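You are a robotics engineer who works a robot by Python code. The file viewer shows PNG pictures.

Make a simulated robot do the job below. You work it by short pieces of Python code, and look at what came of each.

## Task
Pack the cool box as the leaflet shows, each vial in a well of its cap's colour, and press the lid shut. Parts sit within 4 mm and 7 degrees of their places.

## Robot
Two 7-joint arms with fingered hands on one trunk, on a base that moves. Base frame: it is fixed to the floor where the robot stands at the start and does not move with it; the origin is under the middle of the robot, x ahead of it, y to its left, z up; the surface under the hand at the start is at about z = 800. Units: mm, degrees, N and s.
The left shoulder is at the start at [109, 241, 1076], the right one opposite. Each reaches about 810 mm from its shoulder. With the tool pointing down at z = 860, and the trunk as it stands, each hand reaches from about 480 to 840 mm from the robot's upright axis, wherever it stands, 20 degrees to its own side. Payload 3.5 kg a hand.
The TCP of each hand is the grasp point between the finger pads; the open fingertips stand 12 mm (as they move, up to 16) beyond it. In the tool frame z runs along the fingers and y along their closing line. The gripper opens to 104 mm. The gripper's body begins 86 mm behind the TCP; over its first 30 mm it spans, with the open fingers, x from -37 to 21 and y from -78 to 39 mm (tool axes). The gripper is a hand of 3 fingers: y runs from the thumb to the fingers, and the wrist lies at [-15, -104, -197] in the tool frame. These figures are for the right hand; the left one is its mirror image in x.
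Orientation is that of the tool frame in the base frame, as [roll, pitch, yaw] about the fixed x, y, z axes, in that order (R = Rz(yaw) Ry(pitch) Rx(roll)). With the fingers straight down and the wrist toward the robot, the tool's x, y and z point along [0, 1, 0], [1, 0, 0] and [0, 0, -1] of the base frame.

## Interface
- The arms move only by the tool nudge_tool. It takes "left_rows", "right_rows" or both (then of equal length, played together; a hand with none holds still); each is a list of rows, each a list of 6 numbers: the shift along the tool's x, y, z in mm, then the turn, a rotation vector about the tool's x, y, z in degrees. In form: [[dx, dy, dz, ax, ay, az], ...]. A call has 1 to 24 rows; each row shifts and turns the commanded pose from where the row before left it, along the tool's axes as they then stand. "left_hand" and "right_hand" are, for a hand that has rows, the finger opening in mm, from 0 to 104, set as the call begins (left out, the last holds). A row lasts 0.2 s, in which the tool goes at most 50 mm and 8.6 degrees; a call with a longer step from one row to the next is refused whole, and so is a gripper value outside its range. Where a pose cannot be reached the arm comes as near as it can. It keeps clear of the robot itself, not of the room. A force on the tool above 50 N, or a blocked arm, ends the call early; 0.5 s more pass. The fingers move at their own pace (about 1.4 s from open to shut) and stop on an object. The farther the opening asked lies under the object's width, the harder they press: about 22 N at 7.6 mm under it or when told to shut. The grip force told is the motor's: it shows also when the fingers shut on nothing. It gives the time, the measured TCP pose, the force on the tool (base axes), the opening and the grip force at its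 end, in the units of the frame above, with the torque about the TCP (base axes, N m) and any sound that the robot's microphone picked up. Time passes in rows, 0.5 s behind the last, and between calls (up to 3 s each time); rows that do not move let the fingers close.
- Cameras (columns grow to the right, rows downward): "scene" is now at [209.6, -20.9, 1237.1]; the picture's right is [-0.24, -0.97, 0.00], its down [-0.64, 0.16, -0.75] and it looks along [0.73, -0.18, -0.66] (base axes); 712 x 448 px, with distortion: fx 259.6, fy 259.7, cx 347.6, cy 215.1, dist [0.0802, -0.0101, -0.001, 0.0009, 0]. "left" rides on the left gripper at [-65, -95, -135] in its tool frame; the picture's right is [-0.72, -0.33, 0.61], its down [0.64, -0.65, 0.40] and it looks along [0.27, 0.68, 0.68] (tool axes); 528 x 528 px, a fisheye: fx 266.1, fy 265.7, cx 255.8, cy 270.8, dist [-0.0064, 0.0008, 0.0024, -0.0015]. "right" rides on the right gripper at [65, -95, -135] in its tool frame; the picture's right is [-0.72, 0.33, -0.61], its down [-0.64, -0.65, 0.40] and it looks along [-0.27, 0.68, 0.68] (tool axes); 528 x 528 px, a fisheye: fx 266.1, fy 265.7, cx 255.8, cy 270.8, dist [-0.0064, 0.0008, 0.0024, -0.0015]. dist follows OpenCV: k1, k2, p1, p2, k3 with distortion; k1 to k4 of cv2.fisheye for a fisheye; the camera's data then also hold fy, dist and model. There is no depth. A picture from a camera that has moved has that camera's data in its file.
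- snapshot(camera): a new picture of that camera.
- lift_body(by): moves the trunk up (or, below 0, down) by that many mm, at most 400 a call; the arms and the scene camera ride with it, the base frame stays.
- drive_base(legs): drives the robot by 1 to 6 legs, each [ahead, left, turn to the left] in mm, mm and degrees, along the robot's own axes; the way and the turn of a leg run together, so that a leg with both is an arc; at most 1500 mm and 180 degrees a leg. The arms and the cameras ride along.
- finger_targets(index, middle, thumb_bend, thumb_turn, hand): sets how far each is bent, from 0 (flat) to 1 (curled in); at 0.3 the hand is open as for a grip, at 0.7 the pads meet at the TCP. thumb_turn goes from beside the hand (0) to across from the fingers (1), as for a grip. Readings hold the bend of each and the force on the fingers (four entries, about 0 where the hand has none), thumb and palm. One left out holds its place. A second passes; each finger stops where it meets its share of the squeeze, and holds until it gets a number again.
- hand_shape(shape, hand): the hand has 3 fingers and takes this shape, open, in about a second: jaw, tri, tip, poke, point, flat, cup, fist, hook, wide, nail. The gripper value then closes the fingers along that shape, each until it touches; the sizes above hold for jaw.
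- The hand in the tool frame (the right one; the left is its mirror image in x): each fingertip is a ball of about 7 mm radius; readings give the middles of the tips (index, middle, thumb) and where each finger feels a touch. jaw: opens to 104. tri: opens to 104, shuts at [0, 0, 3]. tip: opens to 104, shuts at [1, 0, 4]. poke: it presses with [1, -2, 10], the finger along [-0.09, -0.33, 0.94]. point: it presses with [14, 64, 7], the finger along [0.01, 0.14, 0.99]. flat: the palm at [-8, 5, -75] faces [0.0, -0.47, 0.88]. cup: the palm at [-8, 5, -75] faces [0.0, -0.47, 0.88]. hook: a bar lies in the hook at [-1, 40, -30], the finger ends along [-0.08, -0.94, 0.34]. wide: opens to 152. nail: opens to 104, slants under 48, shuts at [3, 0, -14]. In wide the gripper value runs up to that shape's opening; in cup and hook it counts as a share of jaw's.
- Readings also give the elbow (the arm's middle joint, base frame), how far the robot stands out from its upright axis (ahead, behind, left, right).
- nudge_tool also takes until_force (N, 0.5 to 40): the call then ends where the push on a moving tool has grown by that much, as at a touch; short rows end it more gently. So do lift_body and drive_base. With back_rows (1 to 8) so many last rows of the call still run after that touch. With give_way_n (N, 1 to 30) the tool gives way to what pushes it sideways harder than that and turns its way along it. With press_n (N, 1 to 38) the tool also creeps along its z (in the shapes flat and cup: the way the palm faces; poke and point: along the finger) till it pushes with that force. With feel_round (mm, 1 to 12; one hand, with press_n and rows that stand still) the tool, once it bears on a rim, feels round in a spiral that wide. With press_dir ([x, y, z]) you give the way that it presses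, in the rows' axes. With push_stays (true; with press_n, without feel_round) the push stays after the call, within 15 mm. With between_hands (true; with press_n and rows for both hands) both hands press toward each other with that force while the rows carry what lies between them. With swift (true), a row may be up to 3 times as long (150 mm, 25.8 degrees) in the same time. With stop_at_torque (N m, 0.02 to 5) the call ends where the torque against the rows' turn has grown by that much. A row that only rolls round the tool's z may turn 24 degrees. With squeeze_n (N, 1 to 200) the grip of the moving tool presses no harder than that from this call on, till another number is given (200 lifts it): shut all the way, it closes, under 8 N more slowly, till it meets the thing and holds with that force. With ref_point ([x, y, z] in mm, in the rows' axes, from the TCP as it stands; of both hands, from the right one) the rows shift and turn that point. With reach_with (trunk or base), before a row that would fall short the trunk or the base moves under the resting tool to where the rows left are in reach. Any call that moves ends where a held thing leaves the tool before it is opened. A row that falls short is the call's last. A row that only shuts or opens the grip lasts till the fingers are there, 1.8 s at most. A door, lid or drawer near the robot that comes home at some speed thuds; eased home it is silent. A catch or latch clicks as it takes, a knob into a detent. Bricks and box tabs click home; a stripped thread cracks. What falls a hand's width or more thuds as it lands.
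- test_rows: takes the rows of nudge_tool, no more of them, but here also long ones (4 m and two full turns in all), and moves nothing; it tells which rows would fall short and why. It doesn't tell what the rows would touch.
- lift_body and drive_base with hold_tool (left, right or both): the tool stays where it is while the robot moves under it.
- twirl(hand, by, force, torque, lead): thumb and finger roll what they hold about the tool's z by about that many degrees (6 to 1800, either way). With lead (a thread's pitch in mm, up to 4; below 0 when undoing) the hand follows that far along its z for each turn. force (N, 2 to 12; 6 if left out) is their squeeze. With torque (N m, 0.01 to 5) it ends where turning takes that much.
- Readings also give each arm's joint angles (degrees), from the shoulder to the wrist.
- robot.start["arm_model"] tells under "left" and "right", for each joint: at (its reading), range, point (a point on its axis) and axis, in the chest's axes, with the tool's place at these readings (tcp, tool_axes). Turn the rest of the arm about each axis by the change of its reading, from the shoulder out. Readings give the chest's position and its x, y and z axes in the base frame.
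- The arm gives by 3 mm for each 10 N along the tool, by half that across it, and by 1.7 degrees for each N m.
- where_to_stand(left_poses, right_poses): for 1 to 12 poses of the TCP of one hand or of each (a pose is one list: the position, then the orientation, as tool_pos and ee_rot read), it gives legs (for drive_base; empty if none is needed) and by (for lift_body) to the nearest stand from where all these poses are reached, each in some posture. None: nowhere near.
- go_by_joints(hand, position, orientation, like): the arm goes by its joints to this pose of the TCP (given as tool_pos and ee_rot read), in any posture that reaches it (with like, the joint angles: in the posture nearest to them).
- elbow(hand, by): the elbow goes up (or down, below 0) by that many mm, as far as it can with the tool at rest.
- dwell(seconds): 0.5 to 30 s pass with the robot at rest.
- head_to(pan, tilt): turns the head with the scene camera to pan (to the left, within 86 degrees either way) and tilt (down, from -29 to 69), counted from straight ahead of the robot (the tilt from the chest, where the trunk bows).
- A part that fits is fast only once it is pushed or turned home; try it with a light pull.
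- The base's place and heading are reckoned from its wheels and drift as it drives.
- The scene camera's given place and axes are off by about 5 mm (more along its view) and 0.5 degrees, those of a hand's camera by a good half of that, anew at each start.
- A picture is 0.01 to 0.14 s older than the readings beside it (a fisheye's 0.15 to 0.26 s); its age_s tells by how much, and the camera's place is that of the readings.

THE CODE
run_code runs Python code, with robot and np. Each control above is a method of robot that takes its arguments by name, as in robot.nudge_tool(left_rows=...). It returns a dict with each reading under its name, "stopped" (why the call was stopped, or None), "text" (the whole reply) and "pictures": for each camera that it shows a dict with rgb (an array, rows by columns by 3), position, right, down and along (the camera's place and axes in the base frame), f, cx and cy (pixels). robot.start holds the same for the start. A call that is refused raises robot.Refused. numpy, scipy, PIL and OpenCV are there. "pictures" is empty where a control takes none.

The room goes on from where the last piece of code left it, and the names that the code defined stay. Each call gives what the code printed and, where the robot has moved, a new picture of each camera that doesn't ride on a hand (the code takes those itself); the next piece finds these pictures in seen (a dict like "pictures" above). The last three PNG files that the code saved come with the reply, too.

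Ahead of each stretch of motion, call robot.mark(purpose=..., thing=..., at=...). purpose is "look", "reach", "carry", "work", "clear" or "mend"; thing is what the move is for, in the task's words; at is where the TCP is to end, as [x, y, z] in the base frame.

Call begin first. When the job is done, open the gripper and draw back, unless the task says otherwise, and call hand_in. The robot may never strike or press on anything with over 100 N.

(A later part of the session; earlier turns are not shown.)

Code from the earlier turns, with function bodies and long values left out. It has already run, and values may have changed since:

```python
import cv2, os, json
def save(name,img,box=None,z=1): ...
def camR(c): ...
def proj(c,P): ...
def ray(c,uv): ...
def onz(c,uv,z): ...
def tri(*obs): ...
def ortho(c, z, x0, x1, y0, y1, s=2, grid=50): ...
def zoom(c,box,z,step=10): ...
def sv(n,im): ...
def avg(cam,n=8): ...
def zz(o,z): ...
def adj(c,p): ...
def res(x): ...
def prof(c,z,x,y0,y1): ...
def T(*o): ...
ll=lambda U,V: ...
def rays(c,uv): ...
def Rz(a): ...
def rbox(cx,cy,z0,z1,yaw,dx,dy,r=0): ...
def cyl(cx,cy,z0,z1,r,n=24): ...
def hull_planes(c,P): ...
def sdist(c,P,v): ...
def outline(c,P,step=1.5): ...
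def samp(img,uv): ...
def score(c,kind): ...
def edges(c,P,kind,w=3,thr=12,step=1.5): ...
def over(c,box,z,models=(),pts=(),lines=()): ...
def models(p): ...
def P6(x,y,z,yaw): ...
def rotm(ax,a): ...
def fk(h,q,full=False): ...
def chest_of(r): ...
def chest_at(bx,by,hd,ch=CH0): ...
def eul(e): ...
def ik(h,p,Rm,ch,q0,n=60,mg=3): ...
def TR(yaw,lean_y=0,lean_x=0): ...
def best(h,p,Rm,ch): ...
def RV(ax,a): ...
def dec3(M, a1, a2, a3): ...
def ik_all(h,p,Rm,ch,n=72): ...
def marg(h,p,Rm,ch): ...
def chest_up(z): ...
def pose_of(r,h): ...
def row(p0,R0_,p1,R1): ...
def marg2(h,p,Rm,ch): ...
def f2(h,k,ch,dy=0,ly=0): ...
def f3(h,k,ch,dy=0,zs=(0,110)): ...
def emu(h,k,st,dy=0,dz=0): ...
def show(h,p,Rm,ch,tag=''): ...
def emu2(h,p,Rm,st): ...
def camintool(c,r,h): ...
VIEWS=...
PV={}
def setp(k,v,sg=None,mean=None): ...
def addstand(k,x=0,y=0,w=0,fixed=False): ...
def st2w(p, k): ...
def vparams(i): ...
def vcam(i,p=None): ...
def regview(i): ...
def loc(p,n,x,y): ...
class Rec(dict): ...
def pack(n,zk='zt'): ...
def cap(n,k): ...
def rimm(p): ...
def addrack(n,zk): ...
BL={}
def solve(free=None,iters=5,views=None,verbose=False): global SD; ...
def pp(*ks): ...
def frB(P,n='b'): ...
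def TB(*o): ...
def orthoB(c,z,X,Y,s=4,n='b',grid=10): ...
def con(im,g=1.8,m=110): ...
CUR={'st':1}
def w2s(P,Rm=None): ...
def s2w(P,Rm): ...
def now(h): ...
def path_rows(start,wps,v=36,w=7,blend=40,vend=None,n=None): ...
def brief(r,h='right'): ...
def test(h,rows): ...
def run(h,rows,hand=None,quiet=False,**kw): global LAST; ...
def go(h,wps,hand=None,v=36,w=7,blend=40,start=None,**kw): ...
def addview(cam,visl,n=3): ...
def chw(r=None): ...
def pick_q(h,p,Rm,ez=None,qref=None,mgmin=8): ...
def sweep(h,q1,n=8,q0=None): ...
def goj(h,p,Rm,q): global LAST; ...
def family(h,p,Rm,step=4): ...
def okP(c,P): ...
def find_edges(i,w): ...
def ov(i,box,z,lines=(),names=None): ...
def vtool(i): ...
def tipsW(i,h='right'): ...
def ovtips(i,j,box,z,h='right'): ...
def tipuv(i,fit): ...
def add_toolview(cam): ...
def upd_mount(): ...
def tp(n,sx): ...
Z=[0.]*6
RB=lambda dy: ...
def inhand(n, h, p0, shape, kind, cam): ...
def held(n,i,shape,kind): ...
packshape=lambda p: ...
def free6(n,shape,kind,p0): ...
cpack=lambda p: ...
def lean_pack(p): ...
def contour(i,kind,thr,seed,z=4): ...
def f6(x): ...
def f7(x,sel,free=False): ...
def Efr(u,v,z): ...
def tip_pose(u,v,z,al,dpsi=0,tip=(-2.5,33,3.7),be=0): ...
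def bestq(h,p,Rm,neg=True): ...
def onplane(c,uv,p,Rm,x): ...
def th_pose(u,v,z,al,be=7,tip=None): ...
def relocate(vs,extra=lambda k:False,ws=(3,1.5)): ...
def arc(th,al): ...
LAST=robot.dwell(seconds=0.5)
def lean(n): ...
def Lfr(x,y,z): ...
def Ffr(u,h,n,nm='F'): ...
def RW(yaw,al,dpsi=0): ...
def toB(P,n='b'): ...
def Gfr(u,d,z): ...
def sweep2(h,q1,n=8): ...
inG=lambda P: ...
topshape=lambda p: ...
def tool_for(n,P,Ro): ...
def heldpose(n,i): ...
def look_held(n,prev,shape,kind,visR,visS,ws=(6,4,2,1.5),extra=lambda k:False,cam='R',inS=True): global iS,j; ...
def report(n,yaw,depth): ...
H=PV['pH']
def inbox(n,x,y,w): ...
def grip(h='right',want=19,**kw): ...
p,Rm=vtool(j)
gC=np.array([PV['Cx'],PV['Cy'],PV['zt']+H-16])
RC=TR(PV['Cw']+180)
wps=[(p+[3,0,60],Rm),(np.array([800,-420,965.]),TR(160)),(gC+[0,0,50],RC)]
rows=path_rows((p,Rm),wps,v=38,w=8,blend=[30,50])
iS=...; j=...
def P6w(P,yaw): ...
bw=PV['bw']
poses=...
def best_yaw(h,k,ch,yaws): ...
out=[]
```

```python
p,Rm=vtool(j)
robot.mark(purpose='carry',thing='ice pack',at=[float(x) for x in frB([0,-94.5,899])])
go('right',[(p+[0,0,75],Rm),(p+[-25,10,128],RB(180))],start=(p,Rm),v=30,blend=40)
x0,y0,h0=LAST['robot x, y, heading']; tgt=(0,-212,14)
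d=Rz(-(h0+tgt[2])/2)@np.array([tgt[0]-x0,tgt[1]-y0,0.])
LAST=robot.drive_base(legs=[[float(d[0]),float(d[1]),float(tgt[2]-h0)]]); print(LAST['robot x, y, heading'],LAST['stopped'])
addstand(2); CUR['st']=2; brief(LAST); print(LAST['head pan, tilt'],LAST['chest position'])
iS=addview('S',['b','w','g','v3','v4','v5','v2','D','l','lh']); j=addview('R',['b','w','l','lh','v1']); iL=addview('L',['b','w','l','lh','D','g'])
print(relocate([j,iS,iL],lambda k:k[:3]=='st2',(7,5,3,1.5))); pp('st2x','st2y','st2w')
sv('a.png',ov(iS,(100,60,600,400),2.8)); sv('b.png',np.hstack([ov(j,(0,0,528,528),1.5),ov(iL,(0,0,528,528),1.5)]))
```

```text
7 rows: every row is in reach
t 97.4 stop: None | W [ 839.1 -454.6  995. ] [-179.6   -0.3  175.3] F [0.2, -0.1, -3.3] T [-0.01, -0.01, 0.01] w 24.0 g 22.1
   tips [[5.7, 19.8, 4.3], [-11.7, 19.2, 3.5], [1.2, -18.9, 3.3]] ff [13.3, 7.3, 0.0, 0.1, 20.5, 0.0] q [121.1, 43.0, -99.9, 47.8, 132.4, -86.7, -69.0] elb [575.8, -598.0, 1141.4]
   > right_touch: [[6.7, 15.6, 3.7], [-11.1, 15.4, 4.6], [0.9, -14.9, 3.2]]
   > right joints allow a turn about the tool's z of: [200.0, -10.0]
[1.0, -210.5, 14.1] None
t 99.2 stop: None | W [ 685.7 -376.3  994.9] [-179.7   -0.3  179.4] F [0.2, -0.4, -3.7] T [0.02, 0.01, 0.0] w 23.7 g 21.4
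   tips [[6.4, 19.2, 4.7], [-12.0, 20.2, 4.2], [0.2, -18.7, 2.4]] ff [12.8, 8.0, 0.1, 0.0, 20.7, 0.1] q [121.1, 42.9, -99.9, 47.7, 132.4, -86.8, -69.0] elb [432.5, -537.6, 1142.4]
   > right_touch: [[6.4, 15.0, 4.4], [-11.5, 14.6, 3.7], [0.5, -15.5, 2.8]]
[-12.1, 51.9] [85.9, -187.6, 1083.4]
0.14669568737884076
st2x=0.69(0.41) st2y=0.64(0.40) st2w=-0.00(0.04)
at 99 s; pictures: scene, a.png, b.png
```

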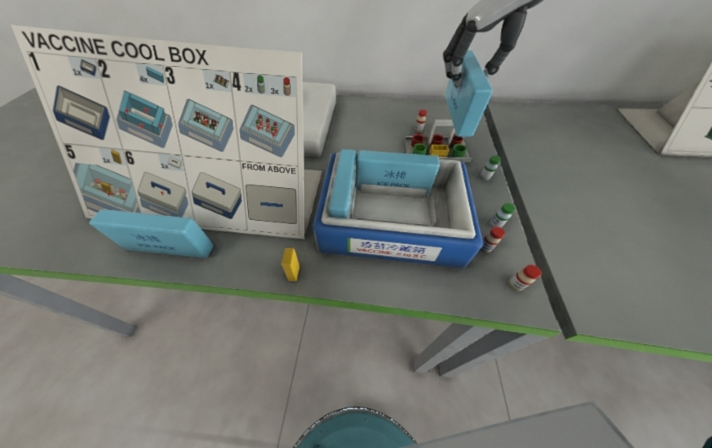

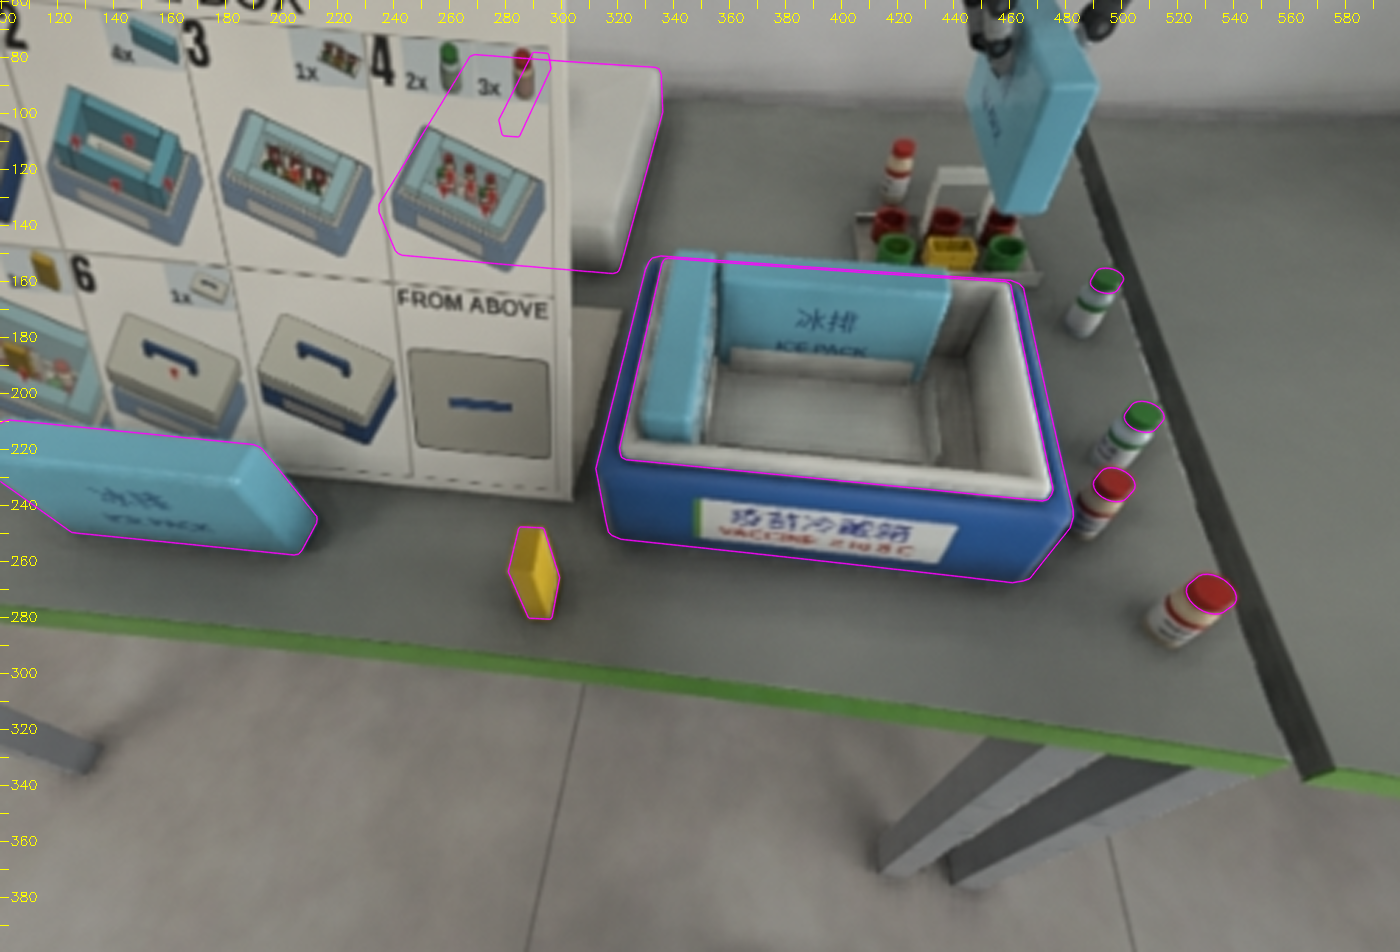

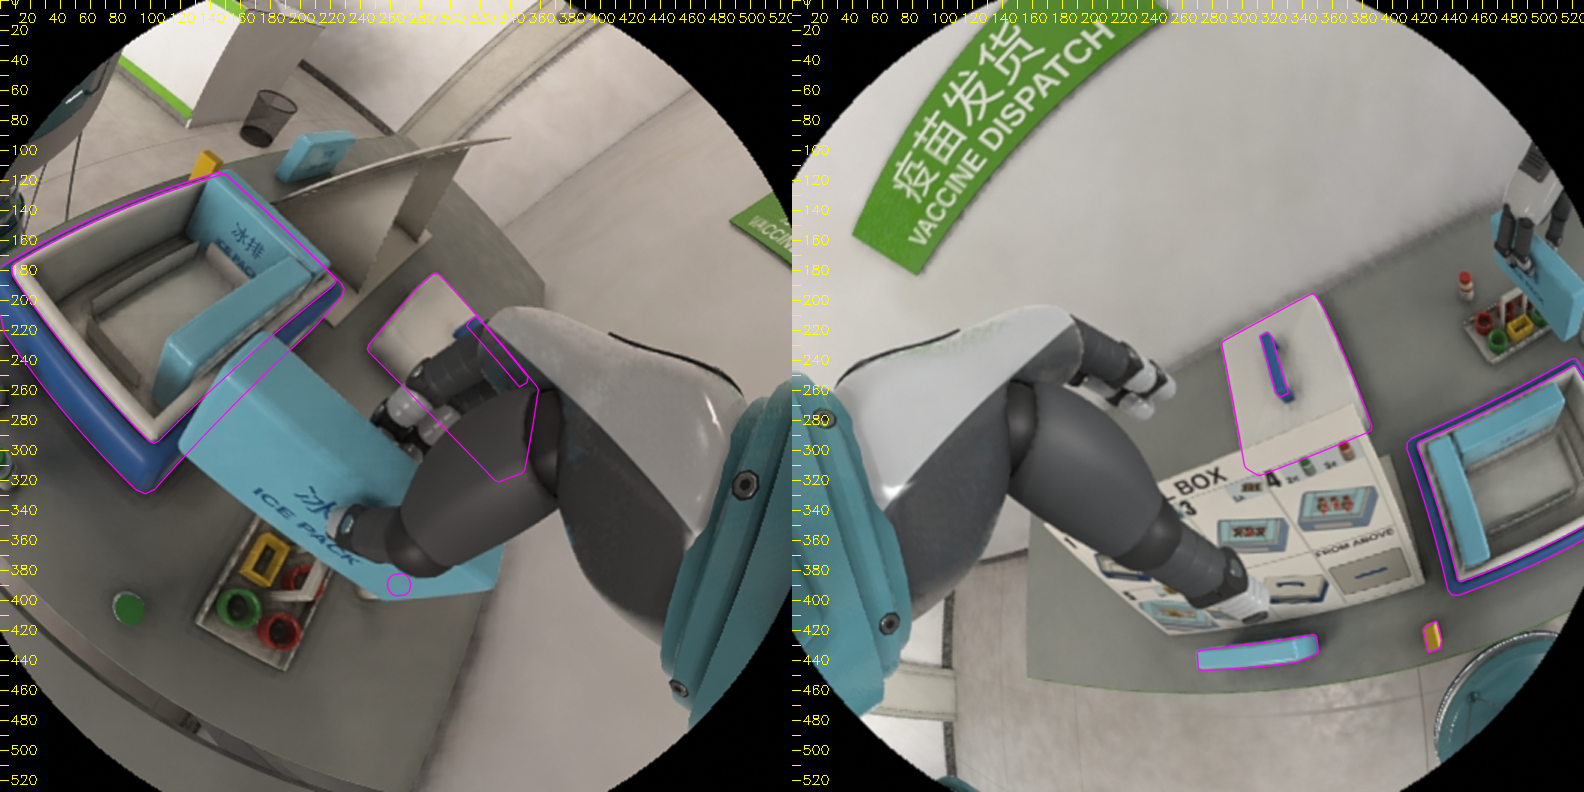

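```python
import inspect
s=robot.snapshot(camera='scene')
print(s.keys())
```

```text
dict_keys(['stopped', 'text', 'taken', 'pictures'])
at 99 s; pictures: none, as the robot has not moved
```

```python
sv('a',zoom(VIEWS[iS]['c']['rgb'],(0,0,712,448),2) if False else VIEWS[iS]['c']['rgb'])
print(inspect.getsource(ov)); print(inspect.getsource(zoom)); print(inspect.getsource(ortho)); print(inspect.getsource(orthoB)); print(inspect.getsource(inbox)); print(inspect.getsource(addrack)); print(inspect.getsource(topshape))
print(VIEWS[j]['vis'],VIEWS[iS]['vis'],VIEWS[iL]['vis'])
sv('b',VIEWS[j]['c']['rgb']); sv('c',VIEWS[iL]['c']['rgb'])
report('hN',180,H); print(now('right')); print(LAST['text'])
```

```text
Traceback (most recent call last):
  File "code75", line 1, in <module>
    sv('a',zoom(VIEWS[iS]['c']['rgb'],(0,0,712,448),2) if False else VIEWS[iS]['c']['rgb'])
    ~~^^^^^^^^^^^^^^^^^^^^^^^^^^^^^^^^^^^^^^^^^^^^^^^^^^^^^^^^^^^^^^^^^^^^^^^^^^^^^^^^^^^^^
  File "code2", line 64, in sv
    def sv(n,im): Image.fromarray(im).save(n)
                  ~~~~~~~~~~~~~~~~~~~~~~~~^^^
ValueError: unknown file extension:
at 99 s; pictures: none, as the robot has not moved
```

```python
print(VIEWS[j]['vis'],VIEWS[iS]['vis'],VIEWS[iL]['vis'])
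u8=lambda a:np.clip(a,0,255).astype(np.uint8)
sv('a.png',cv2.resize(u8(VIEWS[iS]['c']['rgb']),None,fx=2,fy=2,interpolation=cv2.INTER_CUBIC))
sv('b.png',cv2.resize(u8(VIEWS[j]['c']['rgb']),None,fx=2,fy=2,interpolation=cv2.INTER_CUBIC)); sv('c.png',cv2.resize(u8(VIEWS[iL]['c']['rgb']),None,fx=2,fy=2,interpolation=cv2.INTER_CUBIC))
report('hN',180,H); print(now('right')); print(LAST['text'])
```

```text
['b', 'w', 'l', 'lh', 'v1'] ['b', 'w', 'g', 'v3', 'v4', 'v5', 'v2', 'D', 'l', 'lh'] ['b', 'w', 'l', 'lh', 'D', 'g']
top [ 176.9 -111.2 1011.8] bottom [ 175.9 -112.   927.5] rot [-0.5  0.7  3.9]
(array([ 686.4, -375.7,  994.9]), array([[-1.,  0., -0.],
       [ 0.,  1., -0.],
       [ 0., -0., -1.]]))
clock: 99.2
left_tool_pos: [519.4, -31.6, 1235.8]
left_ee_rot: [-180.0, 0.0, 104.2]
left_wrist_force: [-0.1, 0.3, -0.2]
left_ft_torque: [0.02, -0.04, -0.02]
left_grip_width: 103.5
left_finger_force: 0.0
left_shape: jaw
left_bend: [0.3, 0.3, 0.3, 0.97]
left_finger forces: [0.0, 0.1, 0.0, 0.0, 0.1, 0.1]
left_fingertips: [[-5.2, 58.1, 2.4], [10.9, 58.9, 4.9], [-0.1, -59.2, 3.1]]
left_joint angles: [133.4, 6.0, -57.1, 65.6, 67.9, -115.1, 52.3]
left_elbow: [294.8, 120.4, 1239.1]
right_tool_pos: [685.7, -376.3, 994.9]
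right_ee_rot: [-179.7, -0.3, 179.4]
right_wrist_force: [0.2, -0.4, -3.7]
right_ft_torque: [0.02, 0.01, 0.0]
right_grip_width: 23.7
right_finger_force: 21.4
right_shape: jaw
right_bend: [0.61, 0.6, 0.6, 1.0]
right_finger forces: [12.8, 8.0, 0.1, 0.0, 20.7, 0.1]
right_fingertips: [[6.4, 19.2, 4.7], [-12.0, 20.2, 4.2], [0.2, -18.7, 2.4]]
right_touch: [[6.4, 15.0, 4.4], [-11.5, 14.6, 3.7], [0.5, -15.5, 2.8]]
right_joint angles: [121.1, 42.9, -99.9, 47.7, 132.4, -86.8, -69.0]
right_elbow: [432.5, -537.6, 1142.4]
trunk travel left (down, up): [-177.0, 577.0]
robot x, y, heading: [1.0, -210.5, 14.1]
stands out: [664.0, 240.0, 325.0, 498.0]
chest position: [85.9, -187.6, 1083.4]
chest axes: [[0.9403, 0.2347, -0.2465], [-0.2421, 0.9702, 0.0], [0.2392, 0.0597, 0.9691]]
head pan, tilt: [-12.1, 51.9]
at 99 s; pictures: a.png, b.png, c.png
```

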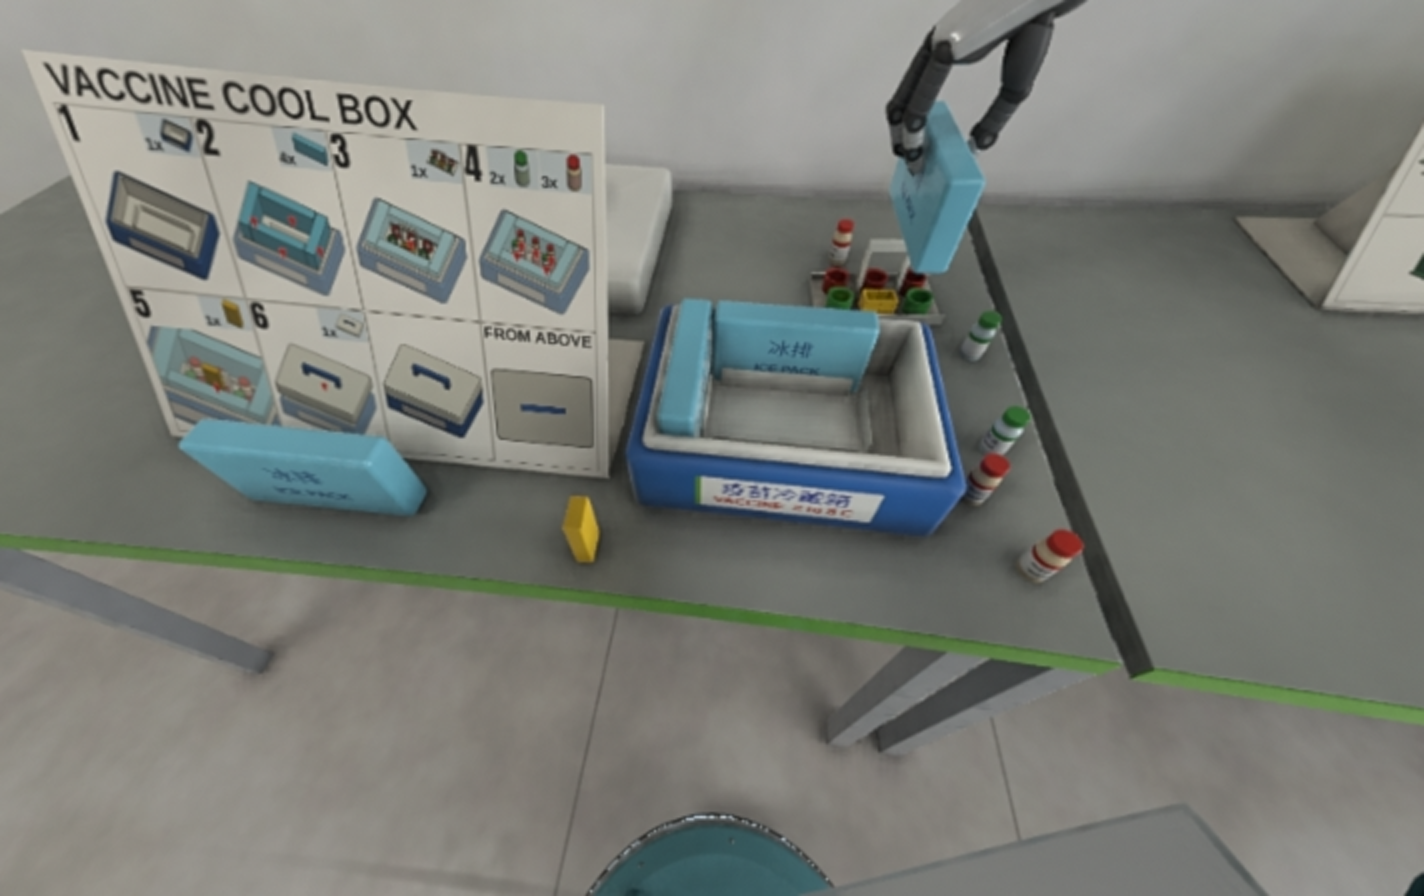

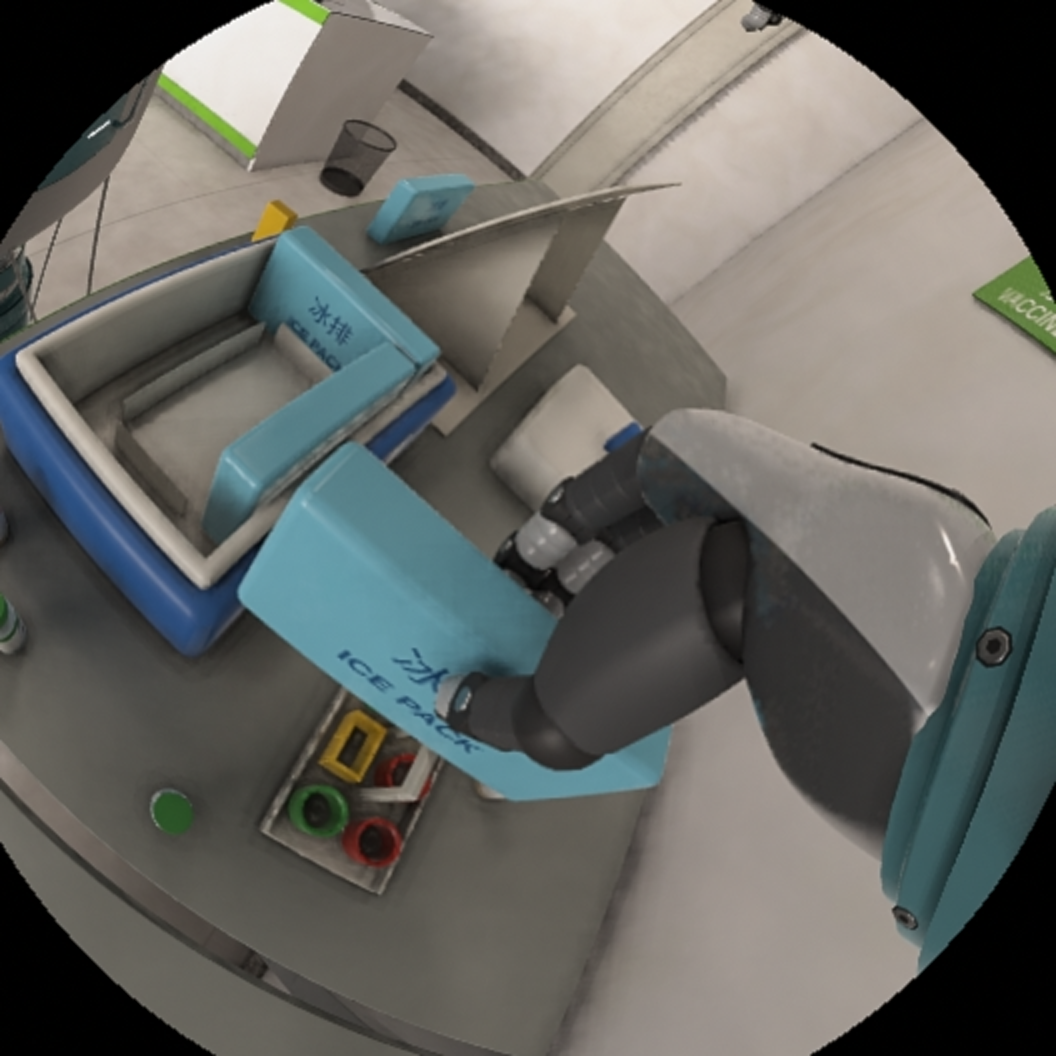

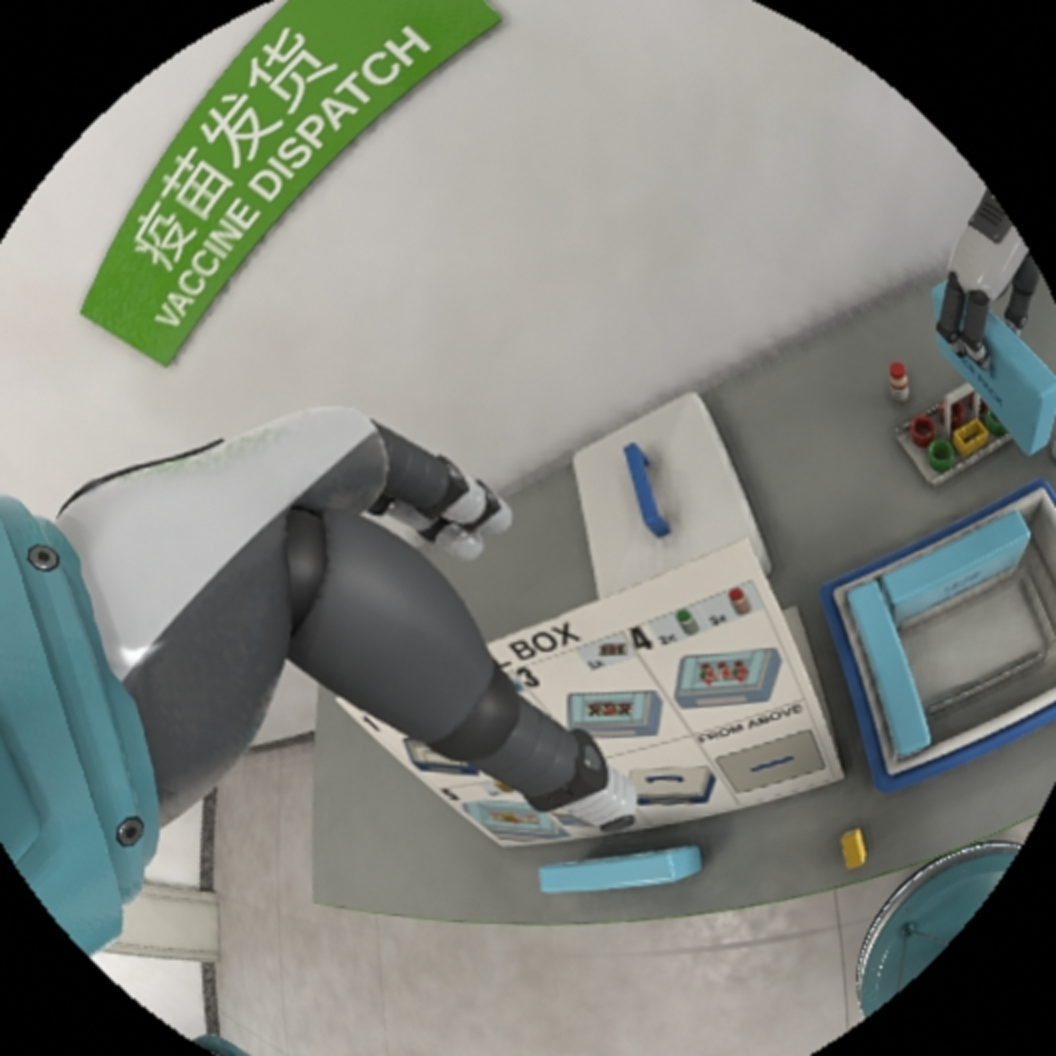

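```python
pp('PFx','PFy','PFw','PLx','PLy','PLw')
p,Rm=tool_for('hN',frB([0,-92.5,912+H]),RB(180))
print(p)
robot.mark(purpose='carry',thing='ice pack',at=[float(x) for x in w2s(*tool_for('hN',frB([0,-94.5,833.5+H]),RB(180)))[0]])
go('right',[(p,Rm)],v=30,w=5)
```

```text
PFx=59.7(0.0) PFy=0.11(0.00) PFw=90.6(0.0) PLx=-0.08(0.00) PLy=95.0(0.0) PLw=-0.19(0.00)
[ 513.5 -343.   979.7]
8 rows: every row is in reach
t 101.1 stop: None | W [ 514.2 -344.   978.1] [-179.9    0.7  175.3] F [-0.3, -0.3, -4.0] T [-0.03, 0.03, 0.02] w 23.7 g 22.3
   tips [[6.4, 19.2, 4.7], [-12.0, 20.2, 4.2], [0.2, -18.7, 2.4]] ff [12.8, 7.9, 0.0, 0.0, 20.7, 0.1] q [129.4, 71.8, -101.2, 112.9, 120.7, -66.6, -32.7] elb [337.7, -657.6, 1126.1]
   > right_touch: [[5.2, 15.0, 4.8], [-11.7, 14.7, 3.9], [-0.5, -15.0, 3.0]]
   > right joints allow a turn about the tool's z of: [200.0, -150.0]
at 101 s; pictures: scene
```

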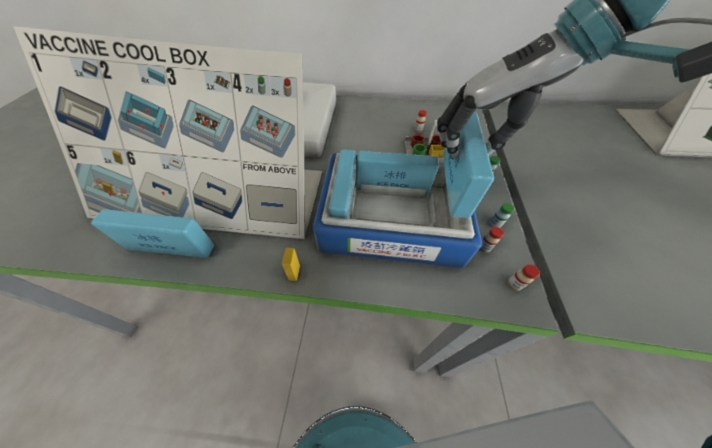

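```python
e=look_held('hO','hN',topshape,'cyan',['b','w'],['b','w','g','v3','v4','v5','D'])
print(e); report('hO',180,H)
sv('a.png',ov(j,(0,0,528,528),2,names=['b','w','hO','PF','PL'])); sv('b.png',ov(iS,(290,70,560,290),4,names=['b','w','hO','PF','PL']))
```

```text
hO0=-0.67(0.15) hO1=0.43(0.21) hO2=-15.7(0.2) hO3=0.44(0.16) hO4=0.67(0.17) hO5=0.97(0.11)
0.1450709262959768
top [  1.6 -93.5 993.3] bottom [  1.6 -94.3 909. ] rot [-0.6 -0.  -0.9]
at 101 s; pictures: a.png, b.png
```

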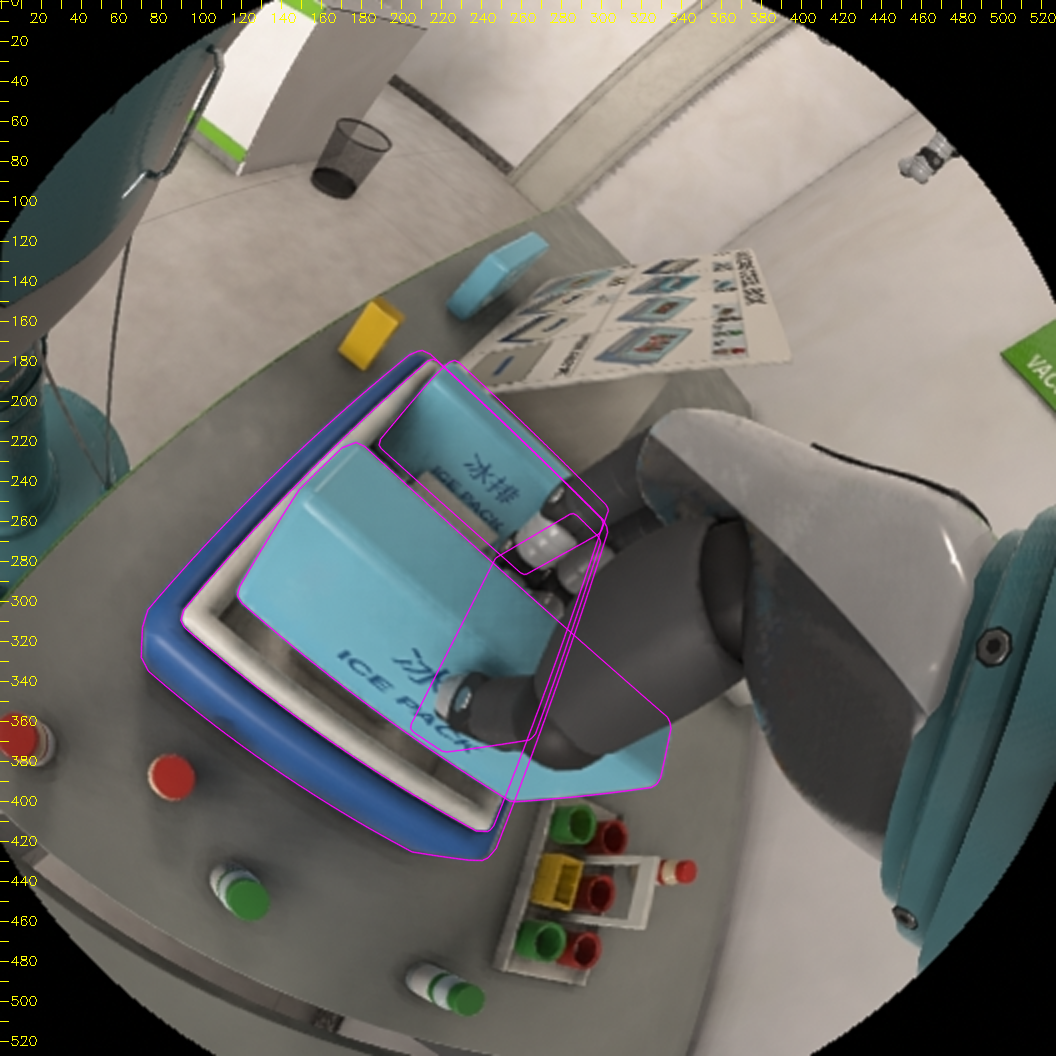

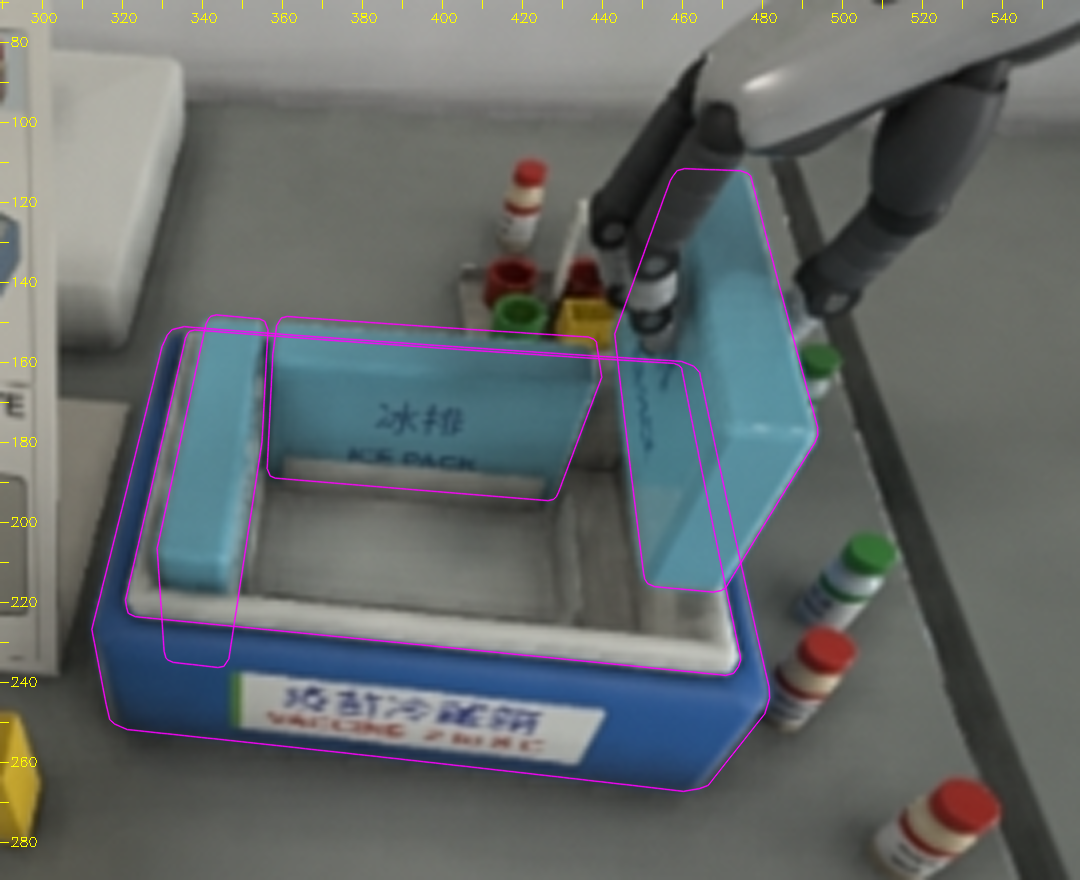

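```python
wps=[tool_for('hO',frB([0,y,z+H]),RB(180)) for y,z in ((-92.8,895),(-93.2,875),(-94.3,851),(-94.5,833.5))]
go('right',wps,v=6,w=2,blend=5,start=vtool(j),until_force=5)
```

```text
15 rows: every row is in reach
t 104.8 stop: None | W [ 512.3 -344.   903.7] [179.7   0.7 176.3] F [-0.1, -0.3, -4.5] T [-0.03, 0.0, -0.02] w 23.7 g 22.1
   tips [[6.4, 19.2, 4.7], [-12.0, 20.2, 4.2], [0.2, -18.7, 2.4]] ff [12.7, 7.7, 0.0, 0.1, 20.8, 0.0] q [119.6, 73.8, -103.9, 115.6, 115.5, -57.4, -37.7] elb [336.0, -660.0, 1103.8]
   > right_touch: [[5.6, 15.7, 3.9], [-11.8, 15.6, 3.4], [0.5, -14.9, 2.7]]
   > right joints allow a turn about the tool's z of: [170.0, -160.0]
at 105 s; pictures: scene
```

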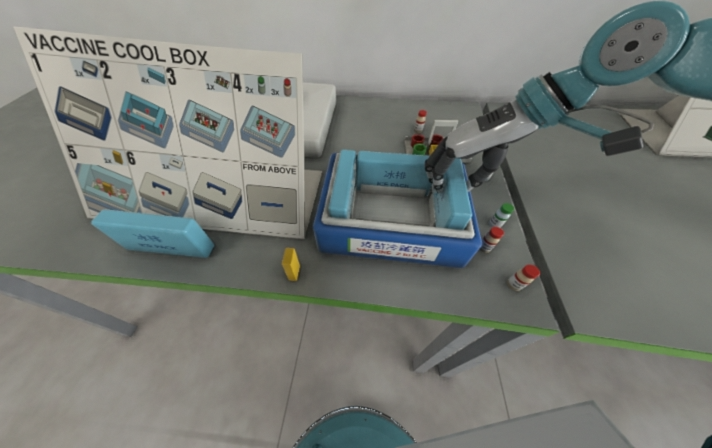

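```python
run('right',[[0,0,1.2,0,0,0],[0,0,1.2,0,0,0]],until_force=3)
robot.mark(purpose='clear',thing='ice pack',at=[512,-344,960])
run('right',[Z,Z],hand=50)
```

```text
t 105.5 stop: None | W [ 513.  -344.   901.1] [179.7   0.8 176.3] F [0.8, -0.1, -2.2] T [-0.04, -0.03, 0.0] w 23.7 g 22.0
   tips [[6.0, 18.6, 4.3], [-11.2, 20.4, 3.5], [0.7, -20.4, 2.7]] ff [12.1, 7.6, 0.0, 0.1, 20.4, 0.0] q [119.2, 73.8, -104.0, 115.6, 115.3, -57.0, -37.9] elb [335.0, -662.8, 1101.0]
   > right_touch: [[5.3, 14.7, 4.2], [-10.2, 15.4, 4.2], [1.0, -14.9, 3.7]]
   > right joints allow a turn about the tool's z of: [170.0, -160.0]
t 107.1 stop: None | W [ 512.9 -344.   901.1] [179.6   0.7 176.3] F [0.1, 0.2, -1.2] T [-0.01, 0.0, -0.02] w 49.6 g 0.0
   tips [[6.5, 32.2, 3.4], [-11.6, 32.6, 3.8], [0.3, -33.2, 2.8]] ff [0.0, 0.0, 0.0, 0.0, 0.0, 0.1] q [119.1, 73.8, -104.0, 115.5, 115.4, -57.0, -38.0] elb [335.0, -662.8, 1101.0]
   > right joints allow a turn about the tool's z of: [170.0, -160.0]
at 107 s; pictures: scene
```

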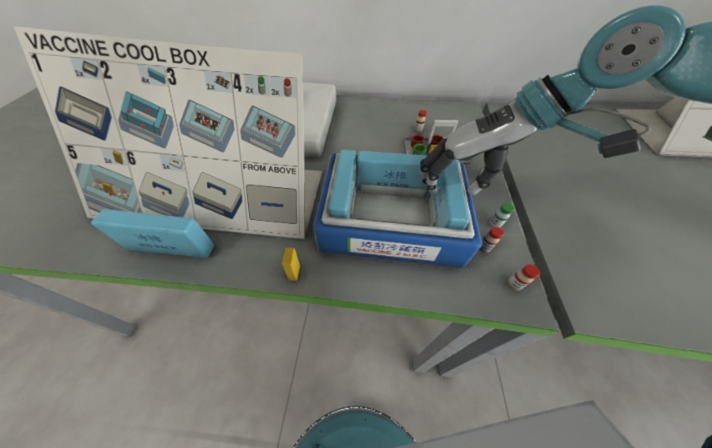

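```python
for nm,h,p,Rm in [('rack','right',[737,-376,877],TR(90)),('rackhi','right',[737,-376,1000],TR(90)),('rackplace','right',[521,-251,900],RB(90)),('rackplacehi','right',[521,-251,1010],RB(90)),
   ('D','left',[436.5,157.3,868],TR(84.9)),('Dhi','left',[436.5,157.3,980],TR(84.9)),('near','left',frB([-61.3,0,900]),RB(90)),('nearhi','left',frB([-61.3,0,990]),RB(90))]:
    b=bestq(h,np.array(p,float),Rm); print(nm,None if b is None else (np.round(b[0]),round(b[1]),np.round(b[2]),round(b[3])))
print(robot.start['arm_model']['left'])
```

```text
rack (array([105.,  51., -92.,  84.,  61., -64.,  54.]), 51, array([ 421., -574., 1082.]), 471)
rackhi (array([ 127.,   48., -103.,   79.,   77.,  -70.,   47.]), 43, array([ 415., -563., 1160.]), 485)
rackplace (array([115.,  43., -98., 130.,  60., -94., 106.]), 14, array([ 438., -535., 1123.]), 299)
rackplacehi (array([ 137.,   41., -100.,  124.,   80.,  -93.,   99.]), 20, array([ 409., -537., 1209.]), 324)
D (array([-44., 116.,  49., 126.,  64., -46.,  53.]), 18, array([ 117.,  339., 1145.]), 316)
Dhi (array([-40., 114.,  68., 123.,  85., -62.,  40.]), 21, array([ 103.,  339., 1159.]), 330)
near (array([108.,  -7., -90., 101.,  57., -89.,  90.]), 16, array([ 348.,   58., 1101.]), 414)
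nearhi (array([129.,  -7., -91.,  97.,  77., -81.,  89.]), 16, array([ 322.,   55., 1207.]), 427)
{'at': [133.77, 5.88, -57.0, 65.31, 67.84, -115.17, 52.19], 'range': [[-66.0, 170.0], [-23.0, 147.0], [-147.0, 147.0], [2.0, 144.0], [-164.0, 164.0], [-115.0, 115.0], [-172.0, 172.0]], 'point': [[20.0, 173.5, 0.0], [20.0, 240.5, 0.0], [85.0, 249.8, 62.3], [227.6, 247.5, 220.6], [251.4, 196.4, 295.3], [254.0, 61.0, 427.6], [297.0, 61.1, 393.3]], 'axis': [[0.0, -1.0, 0.0], [-0.6918, 0.0, 0.7221], [-0.7183, -0.1025, -0.6881], [0.6205, -0.5418, -0.567], [-0.014, 0.7152, -0.6988], [-0.4921, -0.6133, -0.6178], [-0.7818, -0.0008, 0.6235]], 'slides': [False, False, False, False, False, False, False], 'tcp': [404.3, 46.1, 262.6], 'tool_axes': [[-0.0008, 1.0, 0.0002], [0.9685, 0.0007, 0.2492], [0.2492, 0.0004, -0.9685]]}
at 107 s; pictures: none, as the robot has not moved
```

```python
def fam(h,p,Rm,step=3,mm=0):
    Q,mg,EE,D=ik_all(h,np.array(p,float),Rm,chw(),n=72); ok=np.where(mg>mm)[0]; ok=ok[np.lexsort((EE[ok,2],np.sign(Q[ok,5]),np.sign(Q[ok,2])))]
    for k in ok[::step]: print('   ',np.round(Q[k]),np.round(EE[k]),int(mg[k]))
for dy in (0,-20,-50):
    p=np.array([436.5,157.3,868])+Rz(84.9)@[dy,0,0]
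    print('D',dy); fam('left',p,TR(84.9),2)
print('near'); fam('left',frB([-61.3,0,900]),RB(90),2)
print('now'); fam('left',*now('left'),2,-5)
```

```text
338. 1149.] 14
    [  40.   16.    2.  126.   31. -114.   -2.] [175. 172. 835.] 1
    [-51. 114.  57. 126.  64. -49.  51.] [ 114.  343. 1129.] 15
    [-36. 120.  39. 126.  64. -41.  57.] [ 122.  332. 1169.] 18
    [-28. 127.  27. 126.  62. -33.  64.] [ 132.  314. 1207.] 18
    [-23. 135.  18. 126.  58. -25.  73.] [ 144.  291. 1240.] 12
    [-20. 143.  11. 126.  48. -18.  88.] [ 159.  262. 1268.] 3
    [ -51.  114.   57.  126. -116.   49. -129.] [ 114.  343. 1129.] 15
    [ -36.  120.   39.  126. -116.   41. -123.] [ 122.  332. 1169.] 18
    [ -28.  127.   27.  126. -118.   33. -116.] [ 132.  314. 1207.] 18
    [ -23.  135.   18.  126. -122.   25. -107.] [ 144.  291. 1240.] 12
    [ -20.  143.   11.  126. -132.   18.  -92.] [ 159.  262. 1268.] 3
D -20
    [  40.   17.   -1.  128.   30. -114.    2.] [174. 172. 835.] 1
    [  41.   25.   -7.  128.   37. -108.   11.] [160. 210. 850.] 6
    [  43.   34.  -13.  128.   43. -103.   18.] [148. 245. 872.] 12
    [ 46.  42. -19. 128.  48. -96.  25.] [138. 276. 900.] 16
    [ 51.  50. -28. 128.  52. -89.  31.] [129. 302. 933.] 16
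    [ 59.  57. -40. 128.  55. -81.  36.] [124. 323. 970.] 16
    [ 72.  63. -56. 128.  58. -74.  41.] [ 121.  337. 1011.] 16
    [ 91.  67. -78. 128.  60. -66.  47.] [ 120.  344. 1054.] 16
    [ 113.   67. -103.  128.   61.  -58.   52.] [ 122.  344. 1097.] 16
    [ 131.   63. -125.  128.   61.  -50.   57.] [ 127.  338. 1139.] 16
    [ 144.   57. -141.  128.   61.  -41.   64.] [ 135.  324. 1179.] 5
    [  42.   30.  -10.  128. -140.  106. -166.] [154. 228. 860.] 6
    [  44.   38.  -16.  128. -135.   99. -159.] [143. 261. 885.] 13
    [  48.   46.  -23.  128. -130.   92. -152.] [133. 290. 916.] 16
    [  54.   54.  -33.  128. -127.   85. -147.] [126. 313. 951.] 16
    [  65.   61.  -47.  128. -124.   78. -141.] [122. 331. 990.] 16
    [  81.   65.  -66.  128. -121.   70. -136.] [ 120.  341. 1032.] 16
    [ 102.   67.  -91.  128. -120.   62. -131.] [ 121.  345. 1075.] 16
    [ 123.   65. -115.  128. -119.   54. -126.] [ 125.  342. 1118.] 16
    [ 138.   60. -134.  128. -119.   46. -120.] [ 131.  332. 1159.] 13
    [-57. 115.  65. 128.  61. -54.  54.] [ 125.  342. 1118.] 8
    [-42. 120.  46. 128.  61. -46.  60.] [ 131.  332. 1159.] 16
    [-32. 126.  33. 128.  60. -37.  67.] [ 139.  315. 1198.] 16
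    [-25. 134.  23. 128.  56. -30.  76.] [ 150.  292. 1233.] 12
    [-22. 142.  15. 128.  48. -22.  89.] [ 163.  264. 1263.] 4
    [ -57.  115.   65.  128. -119.   54. -126.] [ 125.  342. 1118.] 8
    [ -42.  120.   46.  128. -119.   46. -120.] [ 131.  332. 1159.] 16
    [ -32.  126.   33.  128. -120.   37. -113.] [ 139.  315. 1198.] 16
    [ -25.  134.   23.  128. -124.   30. -104.] [ 150.  292. 1233.] 12
    [ -22.  142.   15.  128. -132.   22.  -91.] [ 163.  264. 1263.] 4
D -50
    [  41.   17.   -8.  131.   30. -114.    9.] [175. 173. 836.] 1
    [  42.   26.  -13.  131.   36. -109.   17.] [165. 212. 853.] 6
    [  45.   34.  -19.  131.   42. -103.   25.] [156. 247. 878.] 12
    [ 50.  43. -27. 131.  46. -96.  32.] [150. 278. 908.] 13
    [ 56.  50. -37. 131.  50. -89.  38.] [144. 303. 943.] 13
    [ 66.  56. -50. 131.  53. -82.  44.] [141. 322. 983.] 13
    [ 81.  61. -67. 131.  56. -74.  49.] [ 140.  334. 1025.] 13
    [ 99.  63. -88. 131.  57. -66.  55.] [ 141.  339. 1068.] 13
    [ 118.   62. -109.  131.   58.  -58.   61.] [ 144.  337. 1112.] 13
    [ 133.   58. -127.  131.   58.  -50.   67.] [ 150.  327. 1154.] 13
    [ 144.   51. -141.  131.   57.  -43.   74.] [ 157.  310. 1194.] 6
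    [  41.   17.   -8.  131. -150.  114. -171.] [175. 173. 836.] 0
    [  42.   26.  -13.  131. -144.  109. -163.] [165. 212. 853.] 6
    [  45.   34.  -19.  131. -138.  103. -155.] [156. 247. 878.] 12
    [  50.   43.  -27.  131. -134.   96. -148.] [150. 278. 908.] 13
    [  56.   50.  -37.  131. -130.   89. -142.] [144. 303. 943.] 13
    [  66.   56.  -50.  131. -127.   82. -136.] [141. 322. 983.] 13
    [  81.   61.  -67.  131. -124.   74. -131.] [ 140.  334. 1025.] 13
    [  99.   63.  -88.  131. -123.   66. -125.] [ 141.  339. 1068.] 13
    [ 118.   62. -109.  131. -122.   58. -119.] [ 144.  337. 1112.] 13
    [ 133.   58. -127.  131. -122.   50. -113.] [ 150.  327. 1154.] 13
    [ 144.   51. -141.  131. -123.   43. -106.] [ 157.  310. 1194.] 6
    [-62. 118.  71. 131.  58. -58.  61.] [ 144.  337. 1112.] 3
    [-47. 122.  53. 131.  58. -50.  67.] [ 150.  327. 1154.] 13
    [-36. 129.  39. 131.  57. -43.  74.] [ 157.  310. 1194.] 13
    [-29. 136.  29. 131.  54. -35.  82.] [ 165.  287. 1230.] 11
    [-24. 144.  21. 131.  47. -28.  94.] [ 175.  259. 1261.] 3
    [ -54.  120.   61.  131. -122.   54. -116.] [ 147.  333. 1133.] 11
    [ -41.  125.   45.  131. -122.   46. -110.] [ 153.  320. 1174.] 13
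    [ -32.  132.   34.  131. -124.   39. -102.] [ 161.  300. 1212.] 13
    [ -26.  140.   25.  131. -129.   31.  -93.] [ 170.  274. 1246.] 7
near
    [  68.  -18.  -61.  101.   14. -115.   55.] [302.  -5. 929.] 0
    [  75.  -15.  -65.  101.   23. -112.   63.] [319.  15. 954.] 3
    [  82.  -12.  -71.  101.   32. -108.   70.] [332.  32. 982.] 6
    [  89.  -10.  -76.  101.   40. -104.   77.] [ 342.   45. 1014.] 11
    [ 97.  -8. -81. 101.  47. -98.  83.] [ 347.   53. 1048.] 14
    [104.  -7. -87. 101.  54. -92.  88.] [ 349.   57. 1084.] 15
    [112.  -7. -93. 101.  60. -85.  92.] [ 347.   57. 1119.] 15
    [119.  -8. -99. 101.  65. -78.  96.] [ 340.   52. 1154.] 14
    [ 127.  -10. -104.  101.   70.  -71.   99.] [ 330.   42. 1187.] 13
    [ 134.  -12. -109.  101.   75.  -63.  102.] [ 316.   28. 1216.] 11
    [ 141.  -15. -115.  101.   80.  -55.  104.] [ 300.   10. 1242.] 8
    [ 148.  -18. -119.  101.   86.  -48.  105.] [ 280.  -11. 1264.] 5
    [ 154.  -22. -124.  101.   92.  -40.  105.] [ 259.  -34. 1280.] 1
    [  75.  -15.  -65.  101. -157.  112. -117.] [319.  15. 954.] 3
    [  82.  -12.  -71.  101. -148.  108. -110.] [332.  32. 982.] 6
    [  89.  -10.  -76.  101. -140.  104. -103.] [ 342.   45. 1014.] 11
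    [  97.   -8.  -81.  101. -133.   98.  -97.] [ 347.   53. 1048.] 14
    [ 104.   -7.  -87.  101. -126.   92.  -92.] [ 349.   57. 1084.] 15
    [ 112.   -7.  -93.  101. -120.   85.  -88.] [ 347.   57. 1119.] 15
    [ 119.   -8.  -99.  101. -115.   78.  -84.] [ 340.   52. 1154.] 14
    [ 127.  -10. -104.  101. -110.   71.  -81.] [ 330.   42. 1187.] 13
    [ 134.  -12. -109.  101. -105.   63.  -78.] [ 316.   28. 1216.] 11
    [ 141.  -15. -115.  101. -100.   55.  -76.] [ 300.   10. 1242.] 8
    [ 148.  -18. -119.  101.  -94.   48.  -75.] [ 280.  -11. 1264.] 5
    [ 154.  -22. -124.  101.  -89.   40.  -75.] [ 259.  -34. 1280.] 1
now
    [ 129.    3.  -48.   66.   58. -120.   50.] [ 307.  111. 1224.] -4
    [ 133.    6.  -57.   66.   68. -115.   53.] [ 294.  122. 1240.] 0
    [ 138.    9.  -66.   66.   77. -110.   55.] [ 280.  130. 1257.] 5
    [ 143.   10.  -76.   66.   85. -104.   56.] [ 265.  134. 1275.] 11
    [148.  11. -85.  66.  94. -98.  56.] [ 249.  134. 1291.] 16
    [153.  11. -95.  66. 102. -93.  55.] [ 232.  130. 1308.] 16
    [ 158.   10. -104.   66.  110.  -87.   53.] [ 216.  122. 1322.] 11
    [ 163.    9. -114.   66.  118.  -82.   51.] [ 201.  110. 1336.] 6
    [ 168.    6. -123.   66.  127.  -77.   48.] [ 186.   95. 1347.] 1
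    [ 172.    3. -132.   66.  136.  -73.   44.] [ 174.   77. 1355.] -2
    [ 129.    3.  -48.   66. -122.  120. -130.] [ 307.  111. 1224.] -4
    [ 133.    6.  -57.   66. -112.  115. -127.] [ 294.  122. 1240.] 0
    [ 138.    9.  -66.   66. -103.  110. -125.] [ 280.  130. 1257.] 5
    [ 143.   10.  -76.   66.  -95.  104. -124.] [ 265.  134. 1275.] 11
    [ 148.   11.  -85.   66.  -86.   98. -124.] [ 249.  134. 1291.] 16
    [ 153.   11.  -95.   66.  -78.   93. -125.] [ 232.  130. 1308.] 16
    [ 158.   10. -104.   66.  -70.   87. -127.] [ 216.  122. 1322.] 11
    [ 163.    9. -114.   66.  -62.   82. -129.] [ 201.  110. 1336.] 6
    [ 168.    6. -123.   66.  -53.   77. -132.] [ 186.   95. 1347.] 1
    [ 172.    3. -132.   66.  -44.   73. -136.] [ 174.   77. 1355.] -2
at 107 s; pictures: none, as the robot has not moved
```

```python
p0,R0_=now('right')
robot.mark(purpose='clear',thing='ice pack',at=[735,-376,955])
go('right',[(p0+[0,0,55],R0_),(np.array([735,-376,955.]),TR(90))],v=30,w=7.5,blend=25)
```

```text
16 rows: every row is in reach
t 110.8 stop: None | W [ 734.9 -374.9  955.8] [-180.    -0.4   90.1] F [-0.7, -0.8, -1.2] T [0.0, 0.04, 0.0] w 49.6 g 0.1
   tips [[6.5, 32.2, 3.4], [-11.6, 32.6, 3.8], [0.3, -33.2, 2.8]] ff [0.0, 0.0, 0.0, 0.0, 0.0, 0.1] q [128.5, 48.4, -113.8, 82.6, 78.1, -61.7, 52.5] elb [410.5, -568.4, 1160.3]
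   > right joints allow a turn about the tool's z of: [90.0, -80.0]
at 111 s; pictures: scene
```

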